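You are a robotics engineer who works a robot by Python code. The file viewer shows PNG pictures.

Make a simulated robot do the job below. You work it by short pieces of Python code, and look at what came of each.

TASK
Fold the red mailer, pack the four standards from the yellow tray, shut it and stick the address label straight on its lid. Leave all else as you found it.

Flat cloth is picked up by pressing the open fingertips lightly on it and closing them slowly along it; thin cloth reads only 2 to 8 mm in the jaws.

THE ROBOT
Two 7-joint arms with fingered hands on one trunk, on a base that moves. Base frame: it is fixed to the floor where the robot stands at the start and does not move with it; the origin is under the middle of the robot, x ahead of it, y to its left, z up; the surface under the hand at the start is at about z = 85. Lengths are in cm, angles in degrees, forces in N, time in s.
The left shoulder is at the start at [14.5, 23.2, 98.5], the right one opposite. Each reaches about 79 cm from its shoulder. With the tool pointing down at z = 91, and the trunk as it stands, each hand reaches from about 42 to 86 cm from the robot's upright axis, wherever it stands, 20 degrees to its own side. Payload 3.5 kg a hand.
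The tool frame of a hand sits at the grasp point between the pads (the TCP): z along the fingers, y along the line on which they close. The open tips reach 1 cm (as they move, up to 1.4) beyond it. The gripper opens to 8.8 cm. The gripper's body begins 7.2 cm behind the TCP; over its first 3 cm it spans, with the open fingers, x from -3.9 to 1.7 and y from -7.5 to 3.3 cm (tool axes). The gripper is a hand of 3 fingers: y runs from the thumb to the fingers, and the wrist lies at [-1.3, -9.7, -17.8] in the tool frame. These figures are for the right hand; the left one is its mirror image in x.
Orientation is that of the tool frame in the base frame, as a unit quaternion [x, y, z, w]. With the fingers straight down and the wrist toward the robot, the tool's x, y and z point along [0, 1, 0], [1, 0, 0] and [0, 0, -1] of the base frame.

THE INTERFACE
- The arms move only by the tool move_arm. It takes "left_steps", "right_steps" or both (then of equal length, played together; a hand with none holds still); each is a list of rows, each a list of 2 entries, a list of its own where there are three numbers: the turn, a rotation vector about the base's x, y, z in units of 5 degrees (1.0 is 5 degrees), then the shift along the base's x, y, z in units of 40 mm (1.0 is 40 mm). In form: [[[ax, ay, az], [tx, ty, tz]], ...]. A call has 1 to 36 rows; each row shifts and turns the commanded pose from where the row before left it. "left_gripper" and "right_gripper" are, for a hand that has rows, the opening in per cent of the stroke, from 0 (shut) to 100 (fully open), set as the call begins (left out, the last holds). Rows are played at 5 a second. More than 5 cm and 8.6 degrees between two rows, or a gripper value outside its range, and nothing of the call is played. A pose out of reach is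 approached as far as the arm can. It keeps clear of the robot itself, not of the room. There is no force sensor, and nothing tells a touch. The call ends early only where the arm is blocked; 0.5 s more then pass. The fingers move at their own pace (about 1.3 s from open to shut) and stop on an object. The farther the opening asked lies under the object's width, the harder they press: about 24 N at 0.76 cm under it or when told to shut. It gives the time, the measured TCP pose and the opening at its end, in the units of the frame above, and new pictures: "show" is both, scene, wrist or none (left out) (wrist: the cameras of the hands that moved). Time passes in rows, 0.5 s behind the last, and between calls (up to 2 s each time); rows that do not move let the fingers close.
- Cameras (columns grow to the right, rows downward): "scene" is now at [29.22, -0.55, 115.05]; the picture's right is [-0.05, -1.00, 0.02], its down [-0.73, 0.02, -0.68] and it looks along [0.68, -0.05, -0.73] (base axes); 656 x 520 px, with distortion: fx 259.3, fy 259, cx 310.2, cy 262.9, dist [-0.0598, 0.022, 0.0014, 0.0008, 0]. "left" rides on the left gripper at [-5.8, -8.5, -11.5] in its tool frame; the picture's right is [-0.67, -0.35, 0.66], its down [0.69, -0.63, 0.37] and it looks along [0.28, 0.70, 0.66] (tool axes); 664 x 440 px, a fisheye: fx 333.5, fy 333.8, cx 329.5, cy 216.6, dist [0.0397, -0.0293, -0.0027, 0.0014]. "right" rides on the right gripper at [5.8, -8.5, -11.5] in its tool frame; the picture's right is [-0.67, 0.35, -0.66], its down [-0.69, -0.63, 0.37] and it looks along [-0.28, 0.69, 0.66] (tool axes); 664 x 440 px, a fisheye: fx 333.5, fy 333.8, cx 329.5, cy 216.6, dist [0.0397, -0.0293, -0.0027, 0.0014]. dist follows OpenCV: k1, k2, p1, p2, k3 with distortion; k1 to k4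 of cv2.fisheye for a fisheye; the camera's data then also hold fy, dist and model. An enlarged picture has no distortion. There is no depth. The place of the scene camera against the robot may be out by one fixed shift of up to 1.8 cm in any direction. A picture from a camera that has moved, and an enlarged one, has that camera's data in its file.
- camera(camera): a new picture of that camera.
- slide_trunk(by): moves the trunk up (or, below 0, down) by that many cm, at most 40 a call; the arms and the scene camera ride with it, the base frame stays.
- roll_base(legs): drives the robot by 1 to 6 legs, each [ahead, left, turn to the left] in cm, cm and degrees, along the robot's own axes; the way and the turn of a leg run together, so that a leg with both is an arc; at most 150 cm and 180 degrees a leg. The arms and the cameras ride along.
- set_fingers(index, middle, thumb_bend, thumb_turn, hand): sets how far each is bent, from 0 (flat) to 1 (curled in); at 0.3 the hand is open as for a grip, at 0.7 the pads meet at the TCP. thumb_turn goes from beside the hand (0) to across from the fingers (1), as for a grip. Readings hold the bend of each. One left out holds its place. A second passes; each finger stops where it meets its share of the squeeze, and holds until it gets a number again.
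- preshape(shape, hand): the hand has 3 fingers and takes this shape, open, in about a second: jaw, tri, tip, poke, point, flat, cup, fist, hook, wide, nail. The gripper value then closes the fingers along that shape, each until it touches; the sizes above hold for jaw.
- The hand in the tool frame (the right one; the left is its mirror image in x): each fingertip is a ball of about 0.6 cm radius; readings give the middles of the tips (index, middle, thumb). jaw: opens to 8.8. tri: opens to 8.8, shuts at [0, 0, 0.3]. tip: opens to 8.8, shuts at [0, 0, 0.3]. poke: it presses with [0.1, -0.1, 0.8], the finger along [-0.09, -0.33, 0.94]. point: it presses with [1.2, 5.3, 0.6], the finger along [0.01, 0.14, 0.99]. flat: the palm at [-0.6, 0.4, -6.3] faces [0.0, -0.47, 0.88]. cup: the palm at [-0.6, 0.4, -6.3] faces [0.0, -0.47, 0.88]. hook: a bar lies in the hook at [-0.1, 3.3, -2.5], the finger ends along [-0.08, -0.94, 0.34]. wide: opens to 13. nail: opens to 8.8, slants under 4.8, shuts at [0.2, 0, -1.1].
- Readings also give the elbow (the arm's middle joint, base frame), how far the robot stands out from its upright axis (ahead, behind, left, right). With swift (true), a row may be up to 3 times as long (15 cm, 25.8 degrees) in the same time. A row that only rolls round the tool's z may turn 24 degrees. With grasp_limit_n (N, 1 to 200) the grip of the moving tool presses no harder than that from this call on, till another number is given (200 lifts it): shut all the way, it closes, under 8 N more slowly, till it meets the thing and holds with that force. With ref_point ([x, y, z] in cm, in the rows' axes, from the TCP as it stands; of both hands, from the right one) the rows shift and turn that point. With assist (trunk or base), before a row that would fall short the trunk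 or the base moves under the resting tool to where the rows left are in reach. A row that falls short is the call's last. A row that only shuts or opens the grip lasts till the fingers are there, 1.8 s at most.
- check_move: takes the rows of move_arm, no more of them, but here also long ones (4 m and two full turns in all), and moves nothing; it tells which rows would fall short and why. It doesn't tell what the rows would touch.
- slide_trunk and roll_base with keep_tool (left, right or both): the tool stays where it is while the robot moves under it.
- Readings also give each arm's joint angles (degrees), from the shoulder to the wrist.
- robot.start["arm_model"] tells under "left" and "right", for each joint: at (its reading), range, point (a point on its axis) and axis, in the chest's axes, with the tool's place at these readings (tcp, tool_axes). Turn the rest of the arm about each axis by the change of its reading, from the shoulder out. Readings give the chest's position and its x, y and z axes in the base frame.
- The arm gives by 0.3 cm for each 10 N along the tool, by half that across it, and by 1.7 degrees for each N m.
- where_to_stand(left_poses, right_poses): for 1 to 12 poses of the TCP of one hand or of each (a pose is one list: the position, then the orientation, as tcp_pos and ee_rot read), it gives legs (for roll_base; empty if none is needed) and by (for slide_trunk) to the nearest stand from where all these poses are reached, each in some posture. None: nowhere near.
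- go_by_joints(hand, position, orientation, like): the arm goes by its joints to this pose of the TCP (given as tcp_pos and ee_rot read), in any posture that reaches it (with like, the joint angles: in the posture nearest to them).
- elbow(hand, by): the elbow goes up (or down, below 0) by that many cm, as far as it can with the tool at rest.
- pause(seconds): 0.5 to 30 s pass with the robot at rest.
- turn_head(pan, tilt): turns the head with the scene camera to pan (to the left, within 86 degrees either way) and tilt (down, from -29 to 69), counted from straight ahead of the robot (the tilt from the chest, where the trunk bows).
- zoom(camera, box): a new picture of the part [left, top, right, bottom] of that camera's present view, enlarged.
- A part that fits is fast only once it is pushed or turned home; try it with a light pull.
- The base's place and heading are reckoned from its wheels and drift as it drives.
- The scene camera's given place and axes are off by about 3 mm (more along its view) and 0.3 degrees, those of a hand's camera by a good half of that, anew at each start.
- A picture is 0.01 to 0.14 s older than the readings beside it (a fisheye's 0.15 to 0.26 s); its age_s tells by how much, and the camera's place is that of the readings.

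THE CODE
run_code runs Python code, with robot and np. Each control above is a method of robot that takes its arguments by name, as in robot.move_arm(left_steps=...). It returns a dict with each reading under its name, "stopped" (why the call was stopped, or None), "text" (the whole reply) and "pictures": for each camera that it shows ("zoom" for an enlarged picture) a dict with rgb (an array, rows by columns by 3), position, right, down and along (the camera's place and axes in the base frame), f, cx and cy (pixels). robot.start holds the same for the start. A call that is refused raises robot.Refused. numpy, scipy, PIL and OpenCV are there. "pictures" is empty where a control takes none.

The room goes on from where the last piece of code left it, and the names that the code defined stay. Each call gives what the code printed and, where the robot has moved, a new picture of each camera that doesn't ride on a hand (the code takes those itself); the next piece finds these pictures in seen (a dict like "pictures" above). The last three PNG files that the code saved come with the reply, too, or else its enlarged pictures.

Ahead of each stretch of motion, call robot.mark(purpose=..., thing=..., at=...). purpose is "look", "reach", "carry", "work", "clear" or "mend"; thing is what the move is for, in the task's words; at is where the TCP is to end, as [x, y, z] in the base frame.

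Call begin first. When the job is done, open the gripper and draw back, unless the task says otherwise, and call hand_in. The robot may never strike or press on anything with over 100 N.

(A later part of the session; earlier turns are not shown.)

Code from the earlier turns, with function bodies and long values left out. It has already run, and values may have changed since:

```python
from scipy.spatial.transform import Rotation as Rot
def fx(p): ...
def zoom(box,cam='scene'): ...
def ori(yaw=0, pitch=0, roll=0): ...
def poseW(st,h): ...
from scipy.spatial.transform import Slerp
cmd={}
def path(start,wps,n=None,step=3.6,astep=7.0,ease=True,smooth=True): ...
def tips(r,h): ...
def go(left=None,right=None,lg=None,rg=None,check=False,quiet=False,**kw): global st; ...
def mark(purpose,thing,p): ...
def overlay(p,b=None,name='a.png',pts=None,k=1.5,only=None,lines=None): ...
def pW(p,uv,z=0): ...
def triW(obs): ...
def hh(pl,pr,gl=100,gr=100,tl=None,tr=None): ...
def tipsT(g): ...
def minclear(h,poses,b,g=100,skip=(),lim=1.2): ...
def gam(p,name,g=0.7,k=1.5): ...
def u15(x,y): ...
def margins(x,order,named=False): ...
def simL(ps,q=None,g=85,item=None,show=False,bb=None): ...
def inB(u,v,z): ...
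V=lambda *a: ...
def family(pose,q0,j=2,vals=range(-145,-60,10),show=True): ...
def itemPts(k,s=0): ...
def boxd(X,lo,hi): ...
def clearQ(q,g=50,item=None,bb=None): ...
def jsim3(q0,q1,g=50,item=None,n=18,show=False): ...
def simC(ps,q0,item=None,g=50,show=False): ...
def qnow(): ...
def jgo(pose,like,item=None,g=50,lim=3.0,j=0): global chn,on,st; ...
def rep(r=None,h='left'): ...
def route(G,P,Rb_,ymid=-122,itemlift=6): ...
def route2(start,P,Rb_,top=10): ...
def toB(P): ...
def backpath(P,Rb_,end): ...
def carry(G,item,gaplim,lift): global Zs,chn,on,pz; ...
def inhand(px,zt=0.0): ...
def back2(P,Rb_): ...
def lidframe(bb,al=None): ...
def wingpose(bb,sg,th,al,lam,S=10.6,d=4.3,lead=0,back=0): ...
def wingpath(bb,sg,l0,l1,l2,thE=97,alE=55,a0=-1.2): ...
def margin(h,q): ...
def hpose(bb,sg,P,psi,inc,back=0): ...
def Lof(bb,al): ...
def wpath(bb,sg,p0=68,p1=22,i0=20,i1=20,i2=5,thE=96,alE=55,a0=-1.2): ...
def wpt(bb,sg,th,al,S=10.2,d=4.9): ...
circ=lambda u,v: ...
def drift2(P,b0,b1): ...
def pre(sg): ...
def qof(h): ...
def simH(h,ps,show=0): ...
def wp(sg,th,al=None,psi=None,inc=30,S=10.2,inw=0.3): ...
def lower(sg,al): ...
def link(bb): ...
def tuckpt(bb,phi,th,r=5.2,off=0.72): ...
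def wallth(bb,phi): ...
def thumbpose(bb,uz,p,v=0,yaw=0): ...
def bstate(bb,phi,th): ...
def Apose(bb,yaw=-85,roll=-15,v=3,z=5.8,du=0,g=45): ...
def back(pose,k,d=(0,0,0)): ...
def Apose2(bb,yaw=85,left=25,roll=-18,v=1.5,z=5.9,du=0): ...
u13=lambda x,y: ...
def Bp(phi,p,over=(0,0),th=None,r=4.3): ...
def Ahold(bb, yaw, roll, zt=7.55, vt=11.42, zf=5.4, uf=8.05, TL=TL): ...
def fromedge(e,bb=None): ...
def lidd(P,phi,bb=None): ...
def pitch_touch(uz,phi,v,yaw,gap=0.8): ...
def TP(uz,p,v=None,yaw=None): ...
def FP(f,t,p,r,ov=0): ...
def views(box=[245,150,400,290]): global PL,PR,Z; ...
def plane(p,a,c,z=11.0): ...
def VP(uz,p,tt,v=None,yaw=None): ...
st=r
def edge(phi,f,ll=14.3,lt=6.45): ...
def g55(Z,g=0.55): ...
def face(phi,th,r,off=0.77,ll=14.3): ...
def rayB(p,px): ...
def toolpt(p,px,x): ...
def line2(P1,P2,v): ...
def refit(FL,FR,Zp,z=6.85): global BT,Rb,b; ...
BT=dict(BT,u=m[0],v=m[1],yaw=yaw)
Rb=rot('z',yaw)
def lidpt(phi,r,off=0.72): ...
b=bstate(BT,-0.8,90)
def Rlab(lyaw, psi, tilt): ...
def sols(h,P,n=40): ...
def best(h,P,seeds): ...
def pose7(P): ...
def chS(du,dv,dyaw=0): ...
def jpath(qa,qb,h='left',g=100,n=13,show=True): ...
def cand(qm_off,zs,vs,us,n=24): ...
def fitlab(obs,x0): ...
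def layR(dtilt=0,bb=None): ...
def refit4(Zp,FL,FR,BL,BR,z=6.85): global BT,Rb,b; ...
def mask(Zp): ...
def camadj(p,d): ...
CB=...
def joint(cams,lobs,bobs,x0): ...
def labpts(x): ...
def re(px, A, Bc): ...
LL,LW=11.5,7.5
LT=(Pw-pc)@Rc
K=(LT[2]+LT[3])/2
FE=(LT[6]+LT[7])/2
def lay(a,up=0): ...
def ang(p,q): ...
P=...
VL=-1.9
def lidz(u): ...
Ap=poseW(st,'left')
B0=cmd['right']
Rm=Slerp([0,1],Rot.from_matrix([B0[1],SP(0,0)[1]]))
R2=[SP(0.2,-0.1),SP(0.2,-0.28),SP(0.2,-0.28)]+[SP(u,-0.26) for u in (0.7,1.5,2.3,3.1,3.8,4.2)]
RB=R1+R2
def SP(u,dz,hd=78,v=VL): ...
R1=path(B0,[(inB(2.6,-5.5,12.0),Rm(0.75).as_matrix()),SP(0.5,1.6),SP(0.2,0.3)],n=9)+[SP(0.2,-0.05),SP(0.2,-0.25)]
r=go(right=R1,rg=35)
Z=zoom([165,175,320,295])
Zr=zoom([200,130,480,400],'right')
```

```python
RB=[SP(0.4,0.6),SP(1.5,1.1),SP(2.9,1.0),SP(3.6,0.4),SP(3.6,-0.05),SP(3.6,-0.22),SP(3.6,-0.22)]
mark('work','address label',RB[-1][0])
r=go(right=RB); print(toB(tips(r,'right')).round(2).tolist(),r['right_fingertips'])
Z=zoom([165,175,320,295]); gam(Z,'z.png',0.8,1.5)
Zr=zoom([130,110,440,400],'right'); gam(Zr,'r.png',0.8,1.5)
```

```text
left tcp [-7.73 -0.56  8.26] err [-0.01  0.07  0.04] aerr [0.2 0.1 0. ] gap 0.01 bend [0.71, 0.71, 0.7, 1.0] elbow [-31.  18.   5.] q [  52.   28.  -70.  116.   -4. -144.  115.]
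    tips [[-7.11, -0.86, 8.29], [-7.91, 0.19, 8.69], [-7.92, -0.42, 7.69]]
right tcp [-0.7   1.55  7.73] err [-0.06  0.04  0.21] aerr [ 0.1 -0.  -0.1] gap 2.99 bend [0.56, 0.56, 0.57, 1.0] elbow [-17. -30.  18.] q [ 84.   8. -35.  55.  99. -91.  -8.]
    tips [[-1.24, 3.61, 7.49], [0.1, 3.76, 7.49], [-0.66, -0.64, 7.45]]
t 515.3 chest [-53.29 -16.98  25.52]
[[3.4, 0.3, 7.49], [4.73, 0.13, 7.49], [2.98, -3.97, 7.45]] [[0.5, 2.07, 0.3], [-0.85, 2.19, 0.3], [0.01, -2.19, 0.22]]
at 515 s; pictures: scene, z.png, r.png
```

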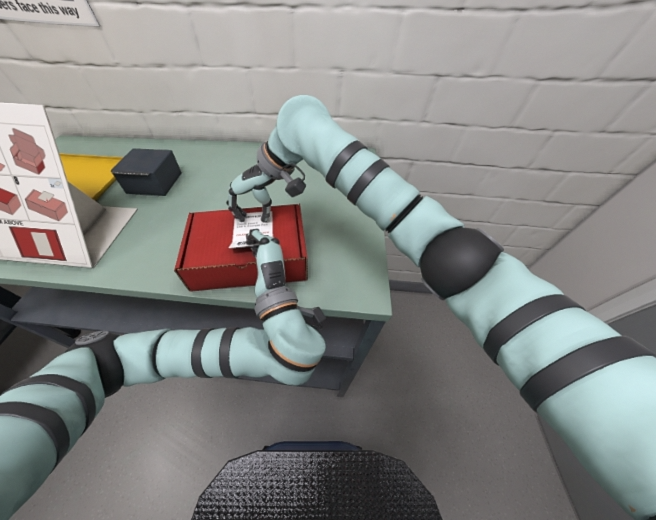

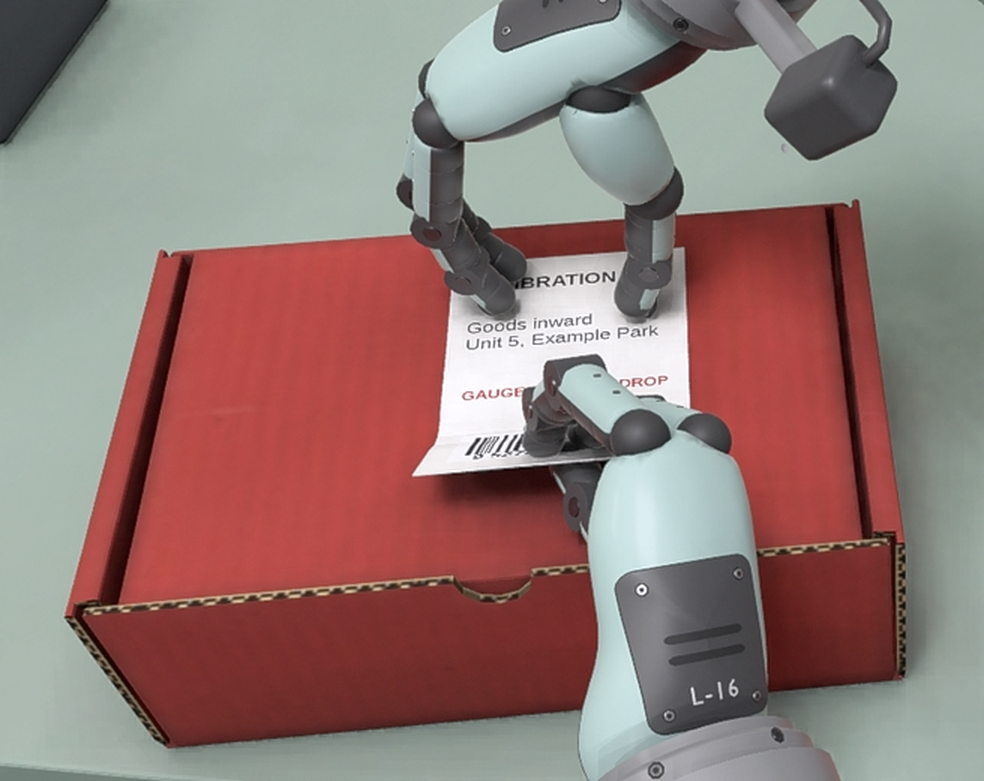

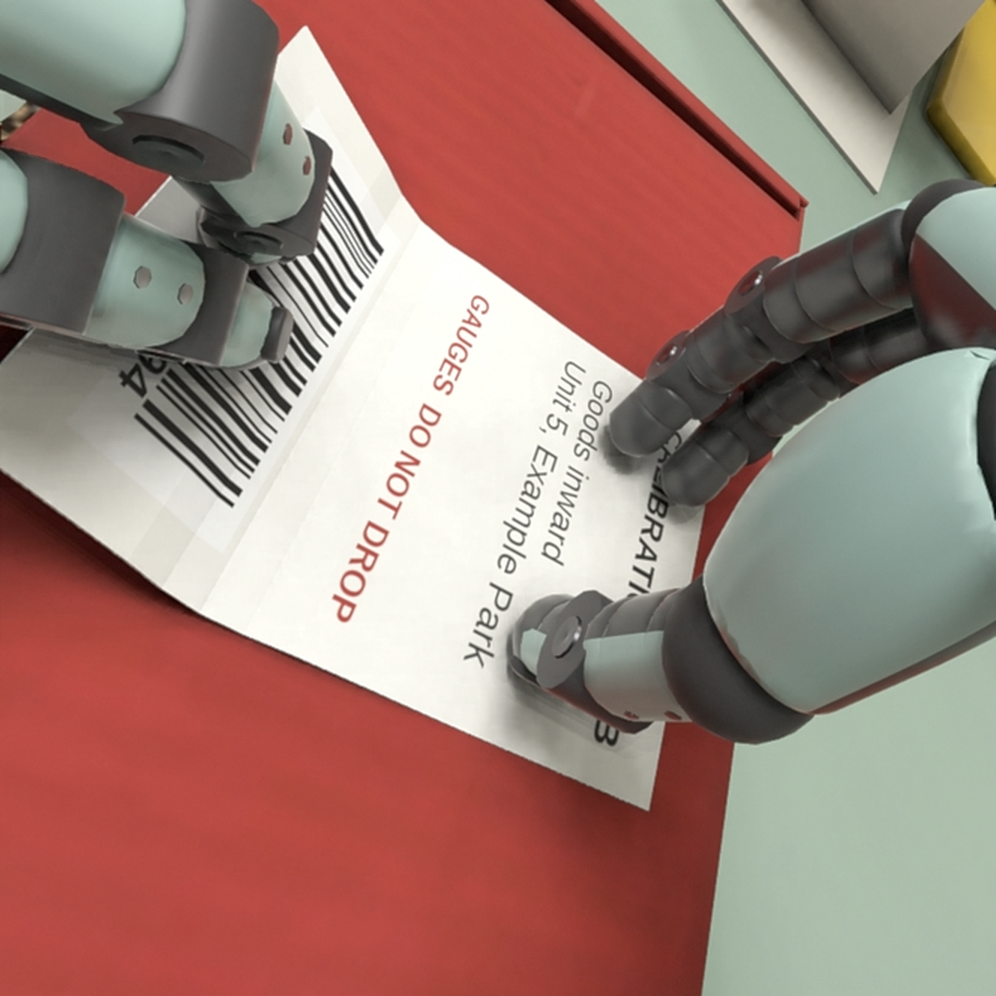

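```python
p0,R0=cmd['left']
up=(p0+V(0,0,0.55),R0)
LA=[up,up,up]+path(up,[(up[0]+Rb@V(-2.5,-0.2,0.2),R0),(up[0]+Rb@V(-5.5,0.5,0.9),R0)],n=5)
print(minclear('left',LA[2:],dict(b,z=-0.35),16,lim=0.8)); simH('left',LA)
mark('clear','address label',LA[-1][0])
r=go(LA,lg=16); print(r['left_fingertips'],toB(tips(r,'left')).round(2).tolist())
Z=zoom([165,175,320,295]); gam(Z,'z.png',0.8,1.5)
Zr=zoom([70,70,440,400],'right'); gam(Zr,'r.png',0.8,1.5)
```

```text
{'th/F': (0.39, 2), 'th/L': (0.2, 0), 'thtip/L': (0.1, 0), 'th/T': (0.4, 2), 'thtip/F': (0.54, 3), 'thtip/T': (0.55, 2)}
left 8 err 0.0 margin 12 dq 2.0 card 21.1 end [  47.   25.  -72.  125.   -7. -152.  111.]
left tcp [-13.23  -1.47   9.74] err [-0.04 -0.05  0.07] aerr [ 0.1 -0.  -0.1] gap 1.4 bend [0.64, 0.64, 0.64, 1.0] elbow [-34.  17.   2.] q [  45.   24.  -70.  125.  -14. -145.  105.]
    tips [[-12.17, -1.72, 10.63], [-12.93, -0.6, 11.02], [-13.67, -1.28, 8.45]]
right tcp [-0.86  1.6   7.67] err [-0.23  0.09  0.15] aerr [-0.   0.2 -0.2] gap 3.08 bend [0.56, 0.56, 0.56, 1.0] elbow [-17. -30.  18.] q [ 84.   8. -35.  55.  99. -91.  -8.]
    tips [[-1.4, 3.66, 7.43], [-0.06, 3.81, 7.42], [-0.96, -0.47, 7.43]]
t 518.1 chest [-53.43 -16.97  25.42]
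[[-0.49, 1.29, 0.27], [0.92, 1.25, 0.29], [0.0, -1.35, 0.27]] [[-8.47, -2.36, 10.63], [-8.95, -1.09, 11.02], [-9.83, -1.58, 8.45]]
at 518 s; pictures: scene, z.png, r.png
```

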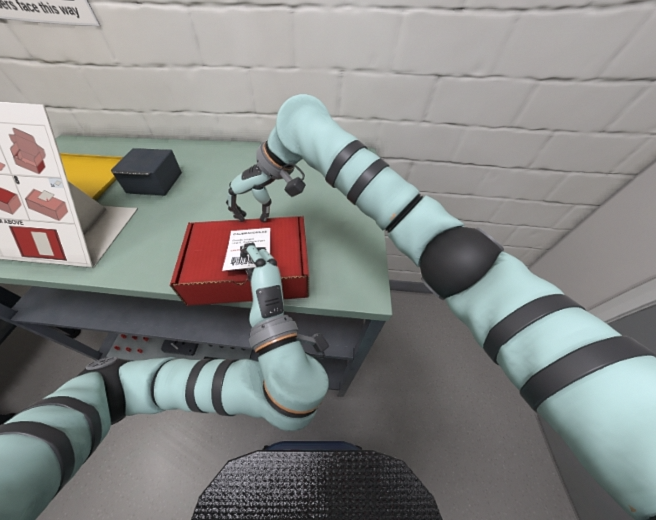

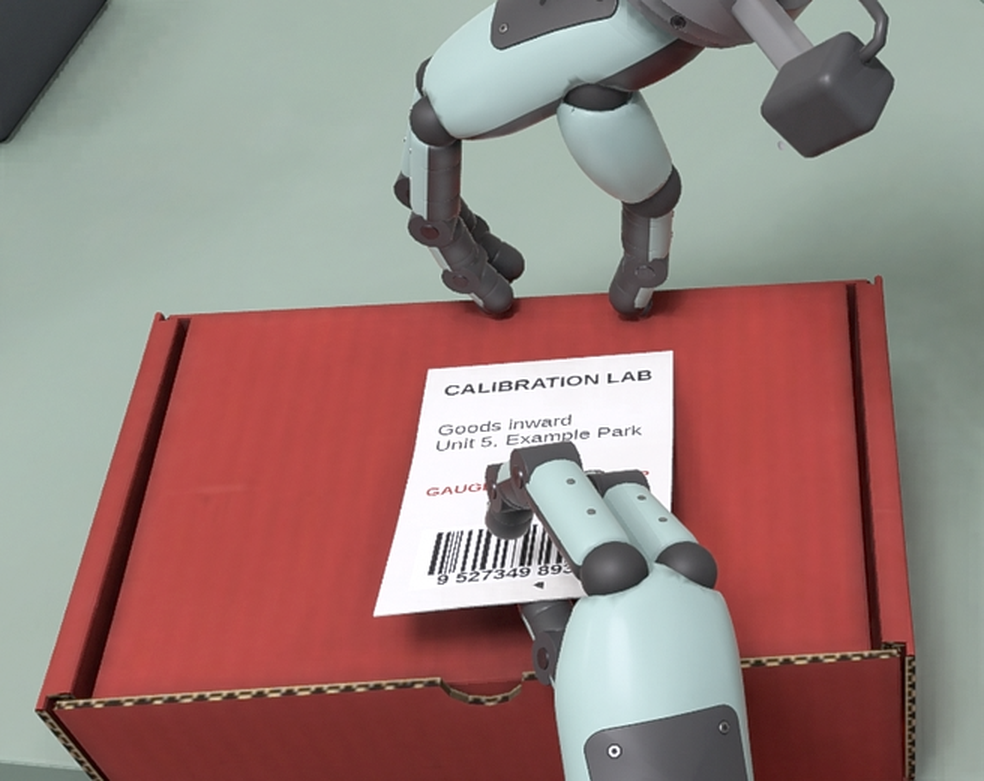

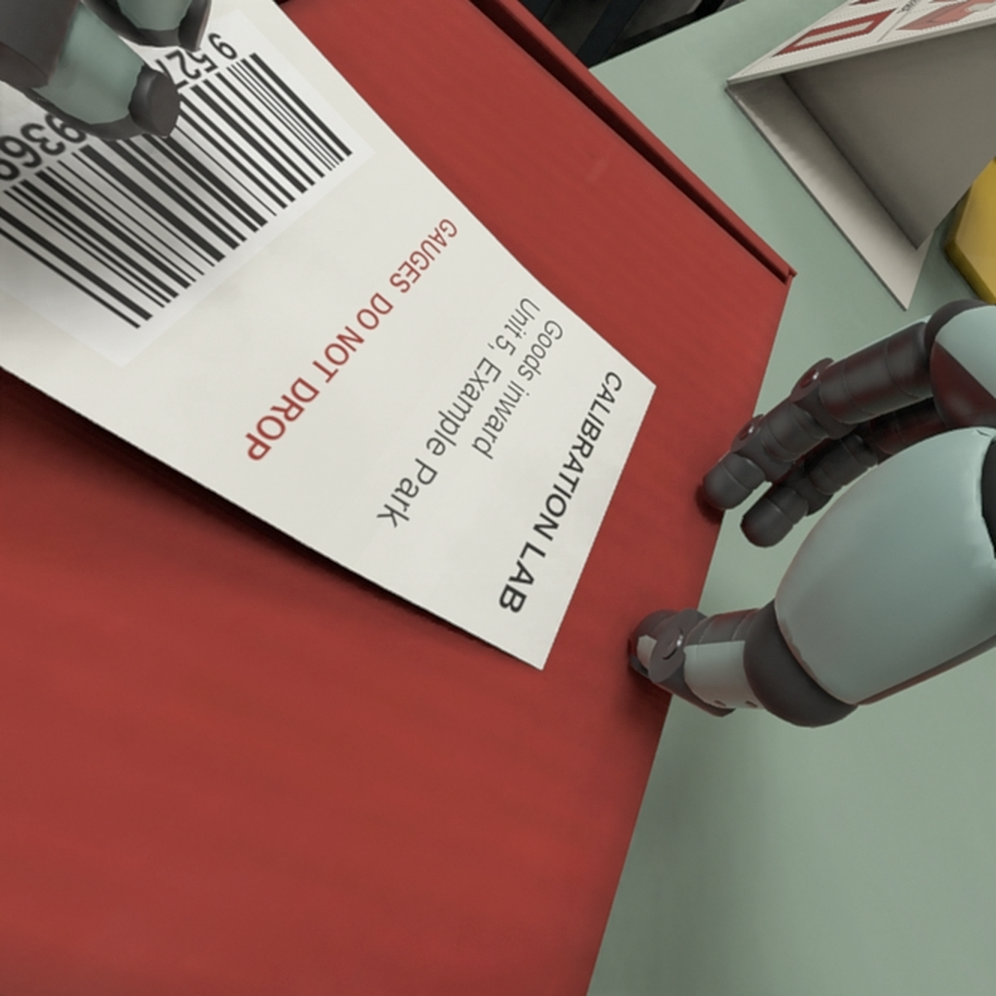

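```python
Zl=zoom([270,190,450,370],'left'); overlay(g55(Zl,0.55),None,'l.png',pts=tips(st,'left'))
Z=zoom([160,200,325,320]); gam(Z,'z.png',0.8,1.5)
Zr=zoom([20,20,330,330],'right'); gam(Zr,'r.png',0.8,1.5)
print(r['text'][:900])
```

```text
t: 518.1
left_tcp_pos: [36.86, -0.68, 95.34]
left_ee_rot: [0.585, 0.58, 0.508, 0.25]
left_finger_gap: 1.4
left_shape: jaw
left_bend: [0.64, 0.64, 0.64, 1.0]
left_fingertips: [[-0.49, 1.29, 0.27], [0.92, 1.25, 0.29], [0.0, -1.35, 0.27]]
left_joint angles: [45.2, 24.5, -69.7, 125.0, -13.5, -145.2, 105.2]
left_elbow: [25.03, 24.45, 87.45]
right_tcp_pos: [49.45, -2.66, 93.27]
right_ee_rot: [0.188, 0.982, 0.013, 0.001]
right_finger_gap: 3.08
right_shape: jaw
right_bend: [0.56, 0.56, 0.56, 1.0]
right_fingertips: [[0.5, 2.07, 0.3], [-0.85, 2.19, 0.3], [0.14, -2.07, 0.19]]
right_joint angles: [84.5, 8.0, -35.3, 54.9, 98.9, -91.0, -7.5]
right_elbow: [22.25, -25.69, 103.84]
left joints allow a turn about the tool's z of: [240.0, -60.0]
trunk travel left (down, up): [-18.9, 26.5]
robot x, y, heading: [-8.88, 1.13, -16.1]
stands out: [62.8, 26.4, 37.3, 30.7]
chest position: [-6.2, 0.67, 111.02]
ches
at 518 s; pictures: l.png, z.png, r.png
```

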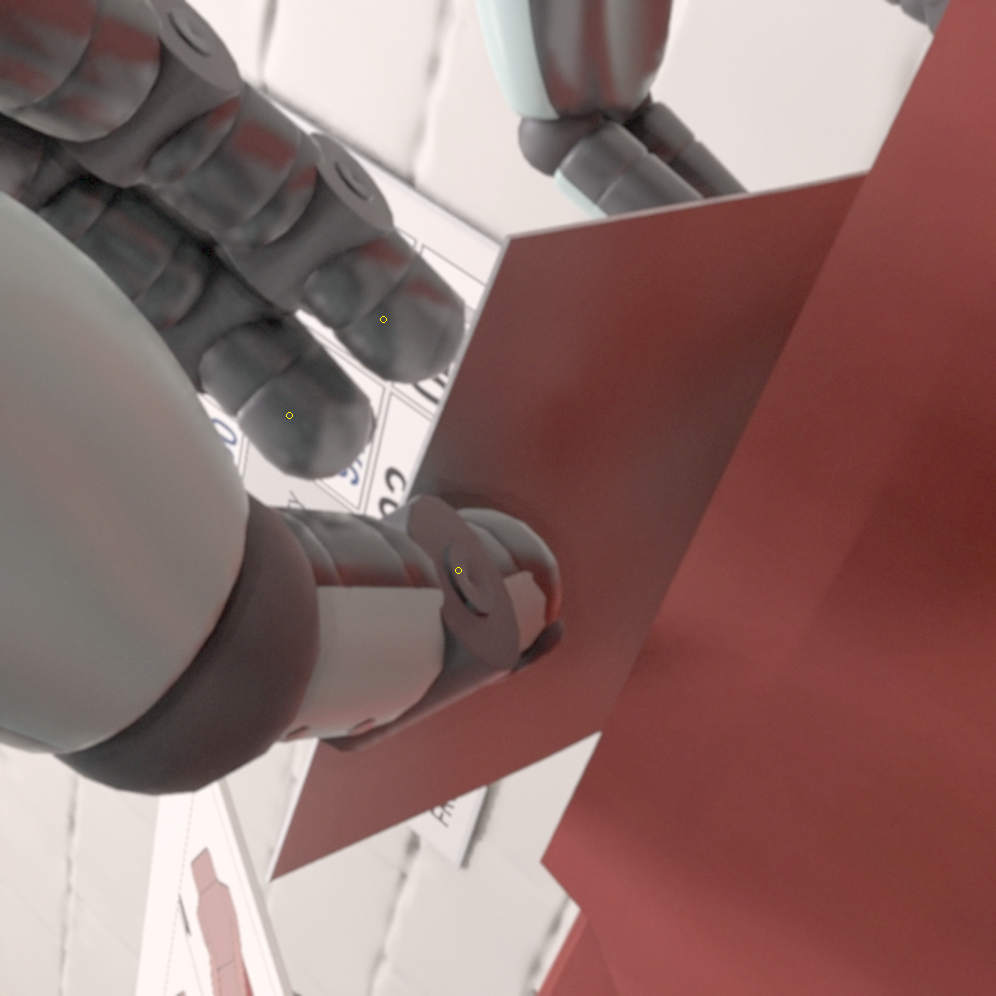

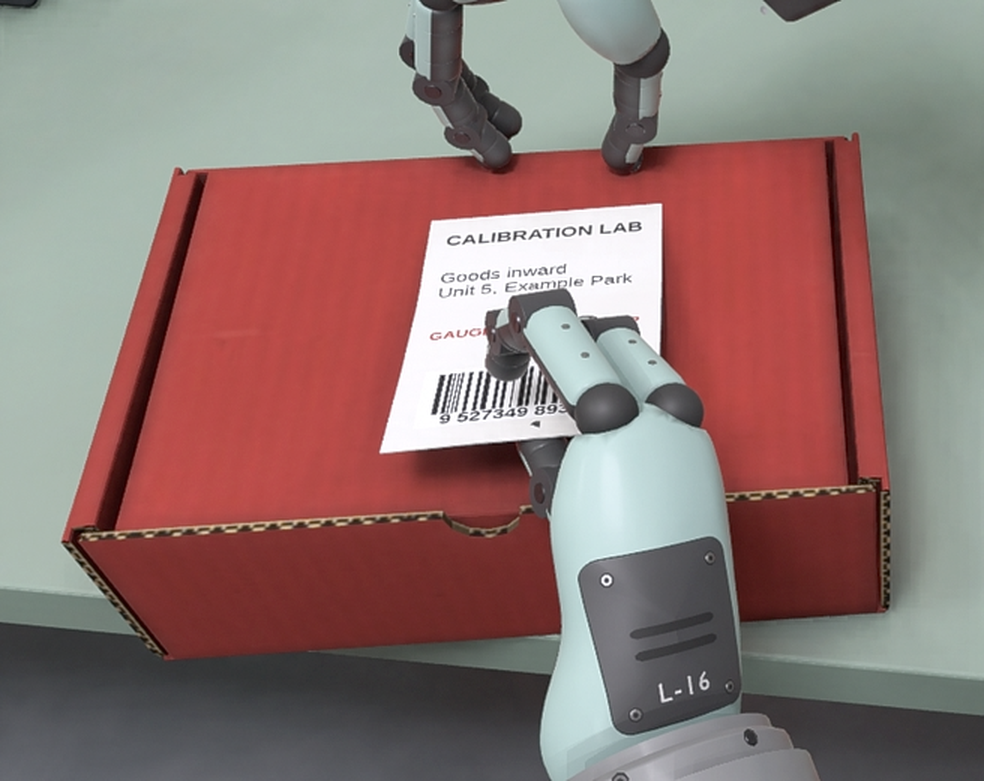

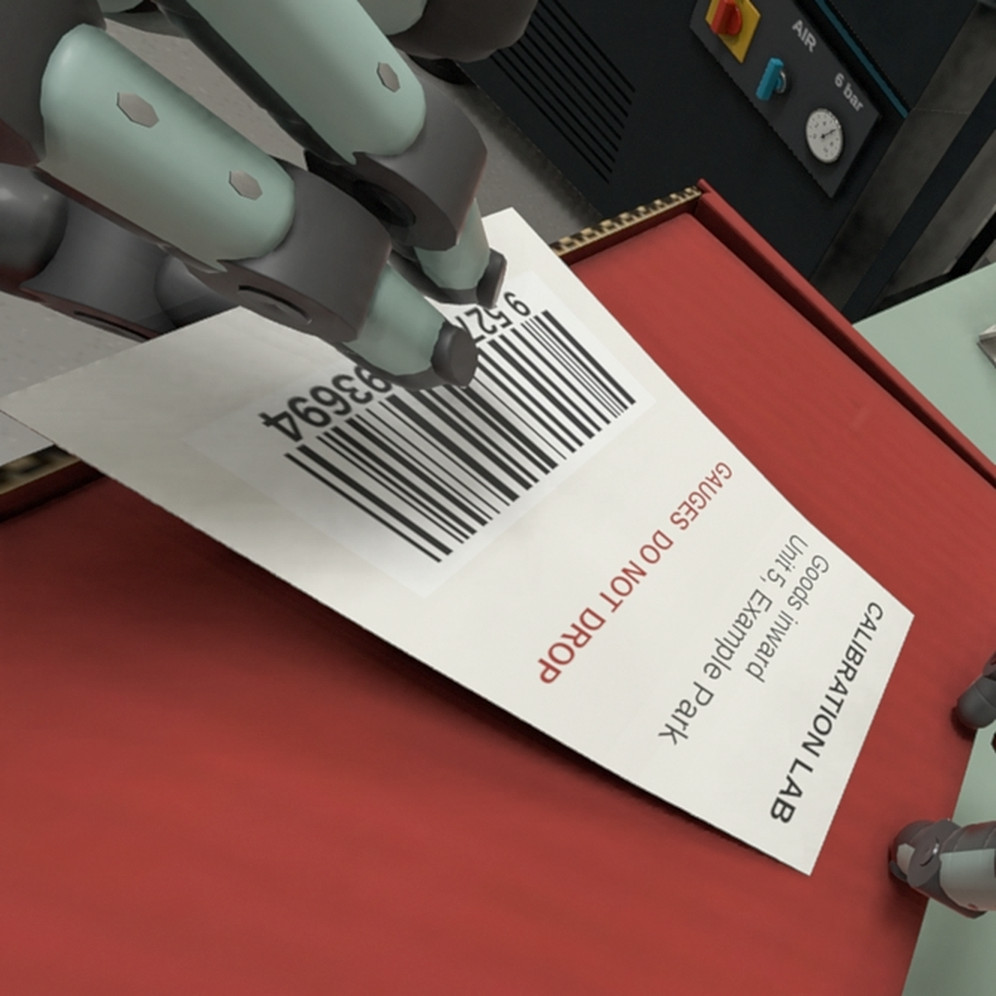

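```python
refit4(Z,(63,543),(889,489),(177,169),(856,133))
print(b['u'],b['v'],b['yaw'])
gam(Z,'a.png',0.6); gam(Zr,'b.png',0.7); gam(Zl,'c.png',0.7)
print('L tips',toB(tips(st,'left')).round(2),'R tips',toB(tips(st,'right')).round(2))
print(LL,LW,VL,CB)
```

```text
shift [-3.61 -0.09] yaw 11.27 11.19 size 23.3 15.09
-7.963131477374679 1.6162571082048678 11.245000010318485
L tips [[-4.78 -2.45 10.63]
 [-5.3  -1.21 11.02]
 [-6.16 -1.73  8.45]] R tips [[ 6.84  0.72  7.43]
 [ 8.18  0.61  7.42]
 [ 6.46 -3.41  7.43]]
11.5 7.5 -1.9 {'FL': (-7.5, 11.69, 6.85), 'FR': (-7.5, -11.69, 6.85), 'BL': (7.5, 11.69, 6.85), 'BR': (7.5, -11.69, 6.85), 'FRb': (-7.45, -11.6, -0.35), 'BRb': (7.45, -11.6, -0.35), 'FLb': (-7.45, 11.6, -0.35)}
at 518 s; pictures: a.png, b.png, c.png
```

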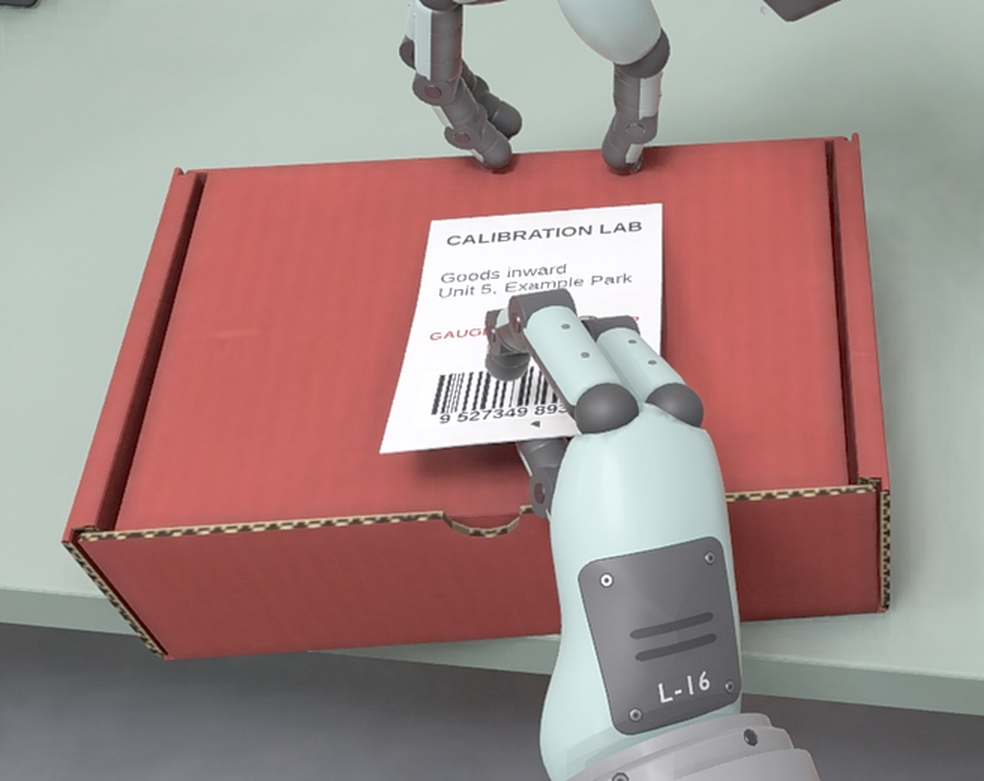

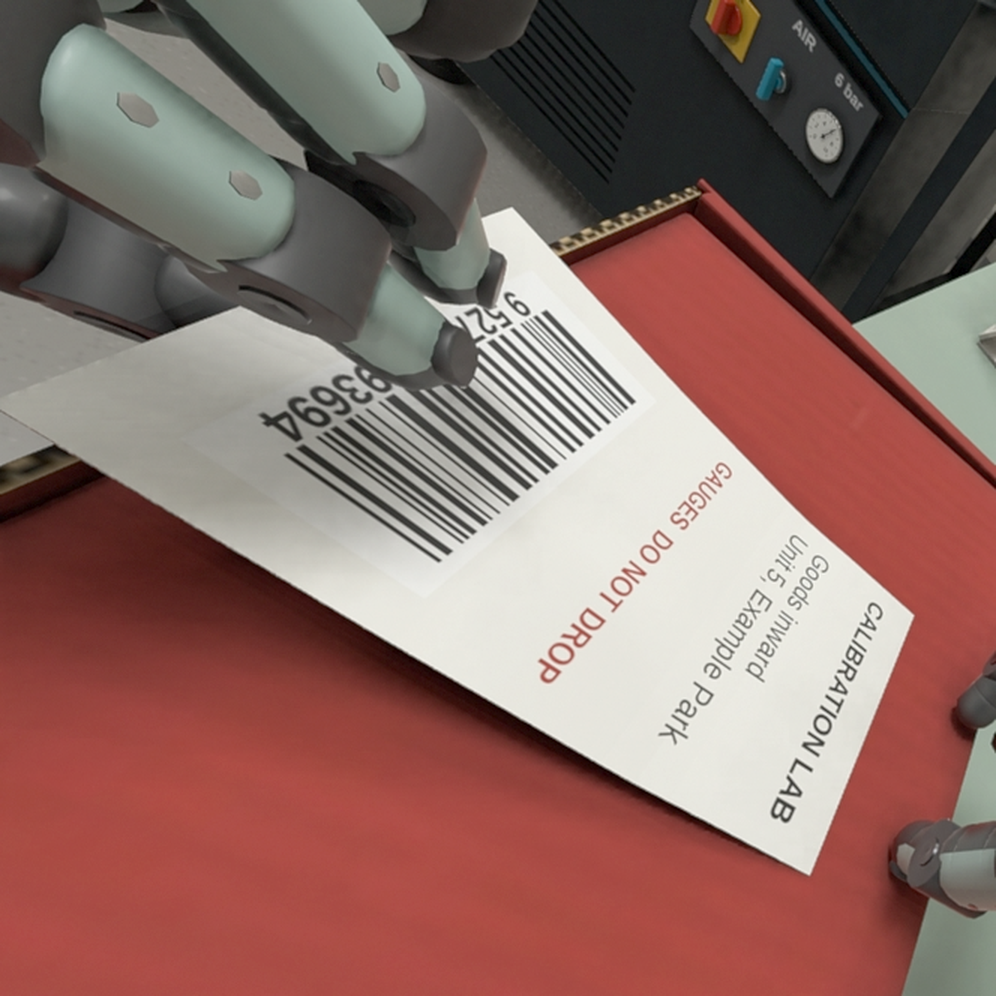

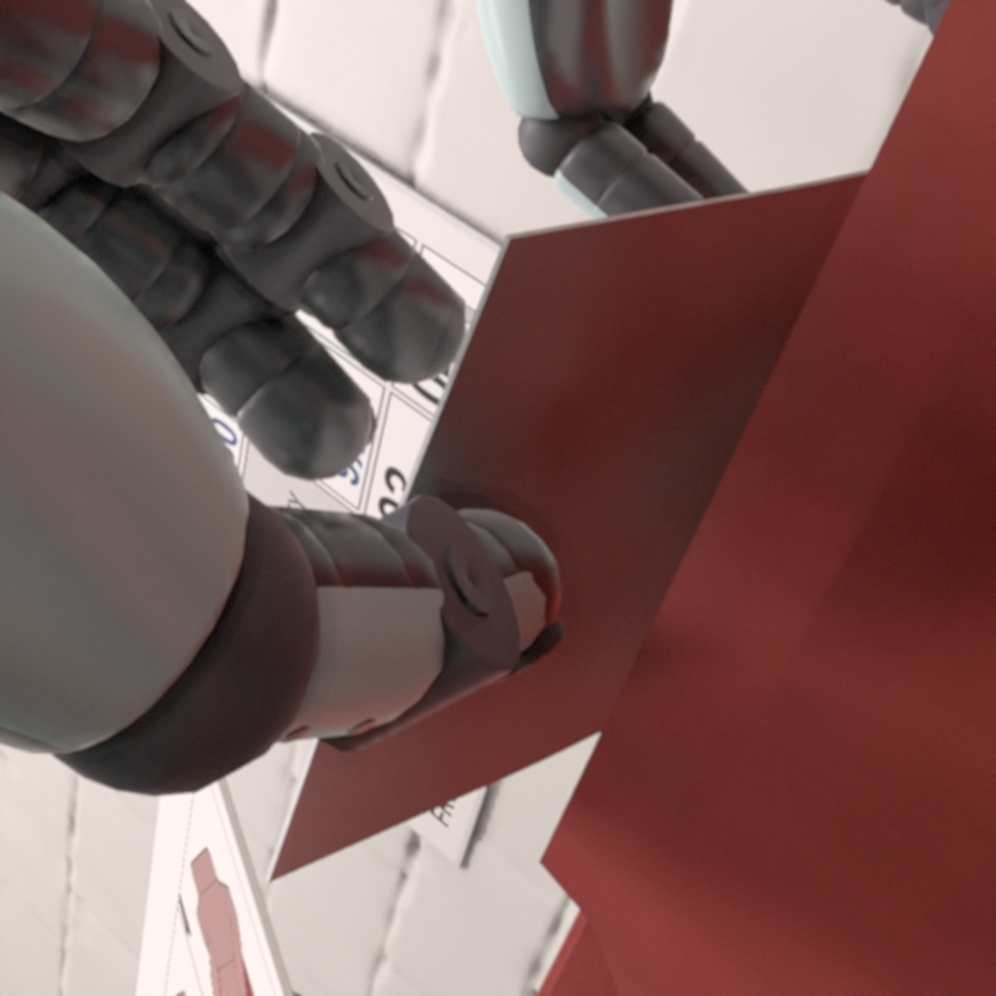

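```python
cams=[Z,Zr,Zl]
lobs=[(0,7,(432,220),1),(0,6,(662,204),1),(0,1,(380,452),1),(1,6,(810,874),1),(1,7,(913,614),1),(1,1,(512,208),1),(1,0,(-3,408),0.5),(2,0,(508,238),1),(2,1,(272,881),1)]
bobs=[(0,'FL',(63,543),1),(0,'FR',(889,489),1),(0,'BL',(177,169),1),(0,'BR',(856,133),1),(1,'FL',(703,180),1)]
xs=joint(cams,lobs,bobs,np.array([-6.7,-1.9,9.2,0,0,13,0,7.7]))
print(labpts(xs[:8]).round(2))
for c in [(432,220),(662,204)]: print(toB(pW(Z,u15(*c),6.85)).round(2))
for c in [(913,614),(810,874)]: print(toB(pW(Zr,u15(*c),6.85)).round(2))
print(toB(triW(Z,u15(432,220),Zr,u15(913,614))[0]) if True else '')
```

```text
res 0.06 lab [-6.74 -1.47  9.28  1.42  0.07 -0.88 24.89  5.85] cams [ 0.12 -0.26  0.14  0.24  0.22  0.15 -0.09  0.07  0.   -0.24 -0.3   0.08  0.1   0.03  0.41  0.26 -0.11  0.03]
[[-6.65 -5.22  9.27]
 [-6.83  2.28  9.28]
 [-0.8  -5.07  9.36]
 [-0.99  2.42  9.37]
 [ 1.78 -5.01  8.21]
 [ 1.59  2.49  8.22]
 [ 4.36 -4.94  7.06]
 [ 4.17  2.55  7.07]]
[4.42 2.67 6.85]
[ 4.58 -4.94  6.85]
[4.29 2.74 6.85]
[ 4.48 -4.91  6.85]
Traceback (most recent call last):
  File "code325", line 8, in <module>
    print(toB(triW(Z,u15(432,220),Zr,u15(913,614))[0]) if True else '')
              ~~~~^^^^^^^^^^^^^^^^^^^^^^^^^^^^^^^^
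TypeError: triW() takes 1 positional argument but 4 were given
at 518 s; pictures: none, as the robot has not moved
```

```python
import linecache
pc,Rc=cmd['left']
Pw=np.array([inB(*p) for p in labpts(xs[:8])]); LT2=(Pw-pc)@Rc
print('before near mid',((LT[0]+LT[1])/2).round(2),'hinge',K.round(2),'far',FE.round(2))
print('now near mid',((LT2[0]+LT2[1])/2).round(2),'far',((LT2[6]+LT2[7])/2).round(2))
print('width dir before',((LT[1]-LT[0])/7.5).round(3),'now',((LT2[1]-LT2[0])/7.5).round(3))
print(st['left_fingertips'], tipsT(0), tipsT(16))
print(st['text'])
print('bench edge in box frame', [toB(V(-15.3,v,0)).round(1) for v in (-12,0,12)])
Zl2=zoom([320,250,400,330],'left'); overlay(g55(Zl2,0.45),None,'l.png',pts=tips(st,'left'))
Z2=zoom([225,245,275,285]); gam(Z2,'z.png',0.9,1.5)
```

```text
before near mid [ 0.9  -0.01 -1.06] hinge [-0.83 -0.24  2.46] far [-4.22 -2.81  8.72]
now near mid [ 0.7  -0.87 -0.45] far [-3.86  2.18  9.34]
width dir before [ 0.89 -0.13  0.43] now [ 0.89 -0.12  0.45]
[[-0.49, 1.29, 0.27], [0.92, 1.25, 0.29], [0.0, -1.35, 0.27]] [[ 0.5   0.6   0.3 ]
 [-0.92  0.64  0.35]
 [ 0.   -0.68  0.2 ]] [[ 0.5   1.3   0.31]
 [-0.92  1.34  0.36]
 [ 0.   -1.38  0.21]]
t: 518.1
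left_tcp_pos: [36.86, -0.68, 95.34]
left_ee_rot: [0.585, 0.58, 0.508, 0.25]
left_finger_gap: 1.4
left_shape: jaw
left_bend: [0.64, 0.64, 0.64, 1.0]
left_fingertips: [[-0.49, 1.29, 0.27], [0.92, 1.25, 0.29], [0.0, -1.35, 0.27]]
left_joint angles: [45.2, 24.5, -69.7, 125.0, -13.5, -145.2, 105.2]
left_elbow: [25.03, 24.45, 87.45]
right_tcp_pos: [49.45, -2.66, 93.27]
right_ee_rot: [0.188, 0.982, 0.013, 0.001]
right_finger_gap: 3.08
right_shape: jaw
right_bend: [0.56, 0.56, 0.56, 1.0]
right_fingertips: [[0.5, 2.07, 0.3], [-0.85, 2.19, 0.3], [0.14, -2.07, 0.19]]
right_joint angles: [84.5, 8.0, -35.3, 54.9, 98.9, -91.0, -7.5]
right_elbow: [22.25, -25.69, 103.84]
left joints allow a turn about the tool's z of: [240.0, -60.0]
trunk travel left (down, up): [-18.9, 26.5]
robot x, y, heading: [-8.88, 1.13, -16.1]
stands out: [62.8, 26.4, 37.3, 30.7]
chest position: [-6.2, 0.67, 111.02]
chest axes: [[0.9439, -0.2719, -0.1874], [0.2767, 0.961, -0.0006], [0.1802, -0.0513, 0.9823]]
head pan, tilt: [-0.1, 41.9]
bench edge in box frame [array([ -9.9, -11.9,   0. ]), array([-7.5, -0.2,  0. ]), array([-5.2, 11.6,  0. ])]
at 518 s; pictures: l.png, z.png
```

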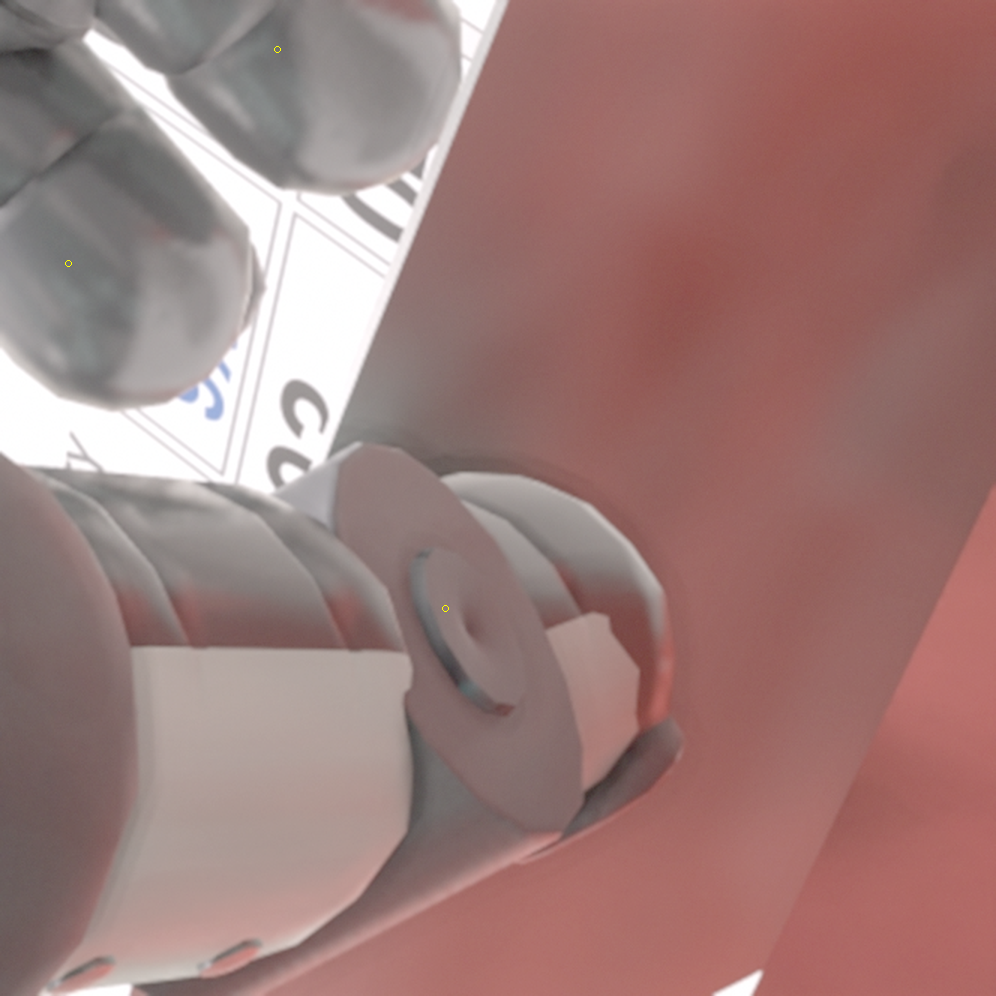

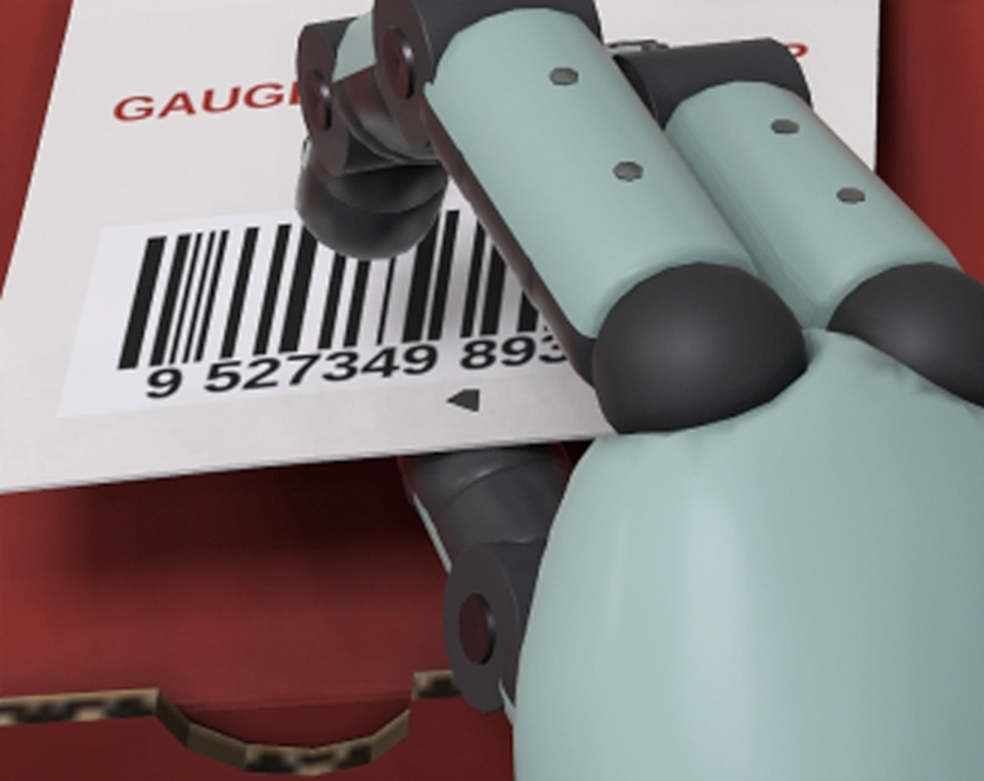

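```python
d=Rb@V(4.5,0,0)
LA=path(cmd['left'],[(cmd['left'][0]+d,cmd['left'][1])],n=7); RB=path(cmd['right'],[(cmd['right'][0]+d,cmd['right'][1])],n=7)
simH('left',LA); simH('right',RB); go(LA,RB,check=True)
mark('mend','address label',cmd['left'][0])
r=go([cmd['left']],lg=0,grasp_limit_n=10); print(r['left_fingertips'],toB(tips(r,'left')).round(2).tolist())
Z=zoom([160,200,325,320]); gam(Z,'z.png',0.8,1.5)
Zr=zoom([20,20,330,330],'right'); gam(Zr,'r.png',0.8,1.5)
Zl=zoom([270,190,450,370],'left'); overlay(g55(Zl,0.55),None,'l.png',pts=tips(st,'left'))
```

```text
left 7 err 0.0 margin 19 dq 1.0 card 22.0 end [  49.   27.  -67.  119.  -10. -139.  107.]
right 7 err 0.04 margin 12 dq 9.0 card 29.0 end [100.  -1. -30.  14. 102. -85. -33.]
7 rows: every row is in reach
left fingertips at the last pose, as now bent (base frame): [[42.2, -2.2, 96.1], [41.9, -0.9, 96.6], [40.9, -1.2, 93.9]]
right fingertips at the last pose, as now bent (base frame): [[54.2, -1.6, 92.9], [55.5, -2.1, 92.9], [53.1, -5.6, 92.9]]
left tcp [-13.24  -1.46   9.74] err [-0.05 -0.03  0.07] aerr [ 0.1 -0.  -0.1] gap 0.38 bend [0.71, 0.71, 0.66, 1.0] elbow [-34.  17.   2.] q [  45.   24.  -70.  125.  -14. -145.  105.]
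    tips [[-12.7, -1.79, 9.73], [-13.46, -0.7, 10.06], [-13.47, -1.5, 9.07]]
right tcp [-0.84  1.6   7.72] err [-0.21  0.1   0.2 ] aerr [ 0.   0.1 -0.1] gap 2.99 bend [0.56, 0.56, 0.57, 1.0] elbow [-17. -30.  18.] q [ 85.   8. -35.  55.  99. -91.  -8.]
    tips [[-1.39, 3.67, 7.47], [-0.04, 3.82, 7.48], [-0.68, -0.62, 7.41]]
t 519.4 chest [-53.41 -16.96  25.43]
[[-0.55, 0.25, 0.17], [0.81, 0.16, 0.19], [-0.12, -0.7, 0.05]] [[-5.31, -2.42, 9.73], [-5.84, -1.2, 10.06], [-6.01, -1.98, 9.07]]
at 519 s; pictures: scene, z.png, r.png, l.png
```

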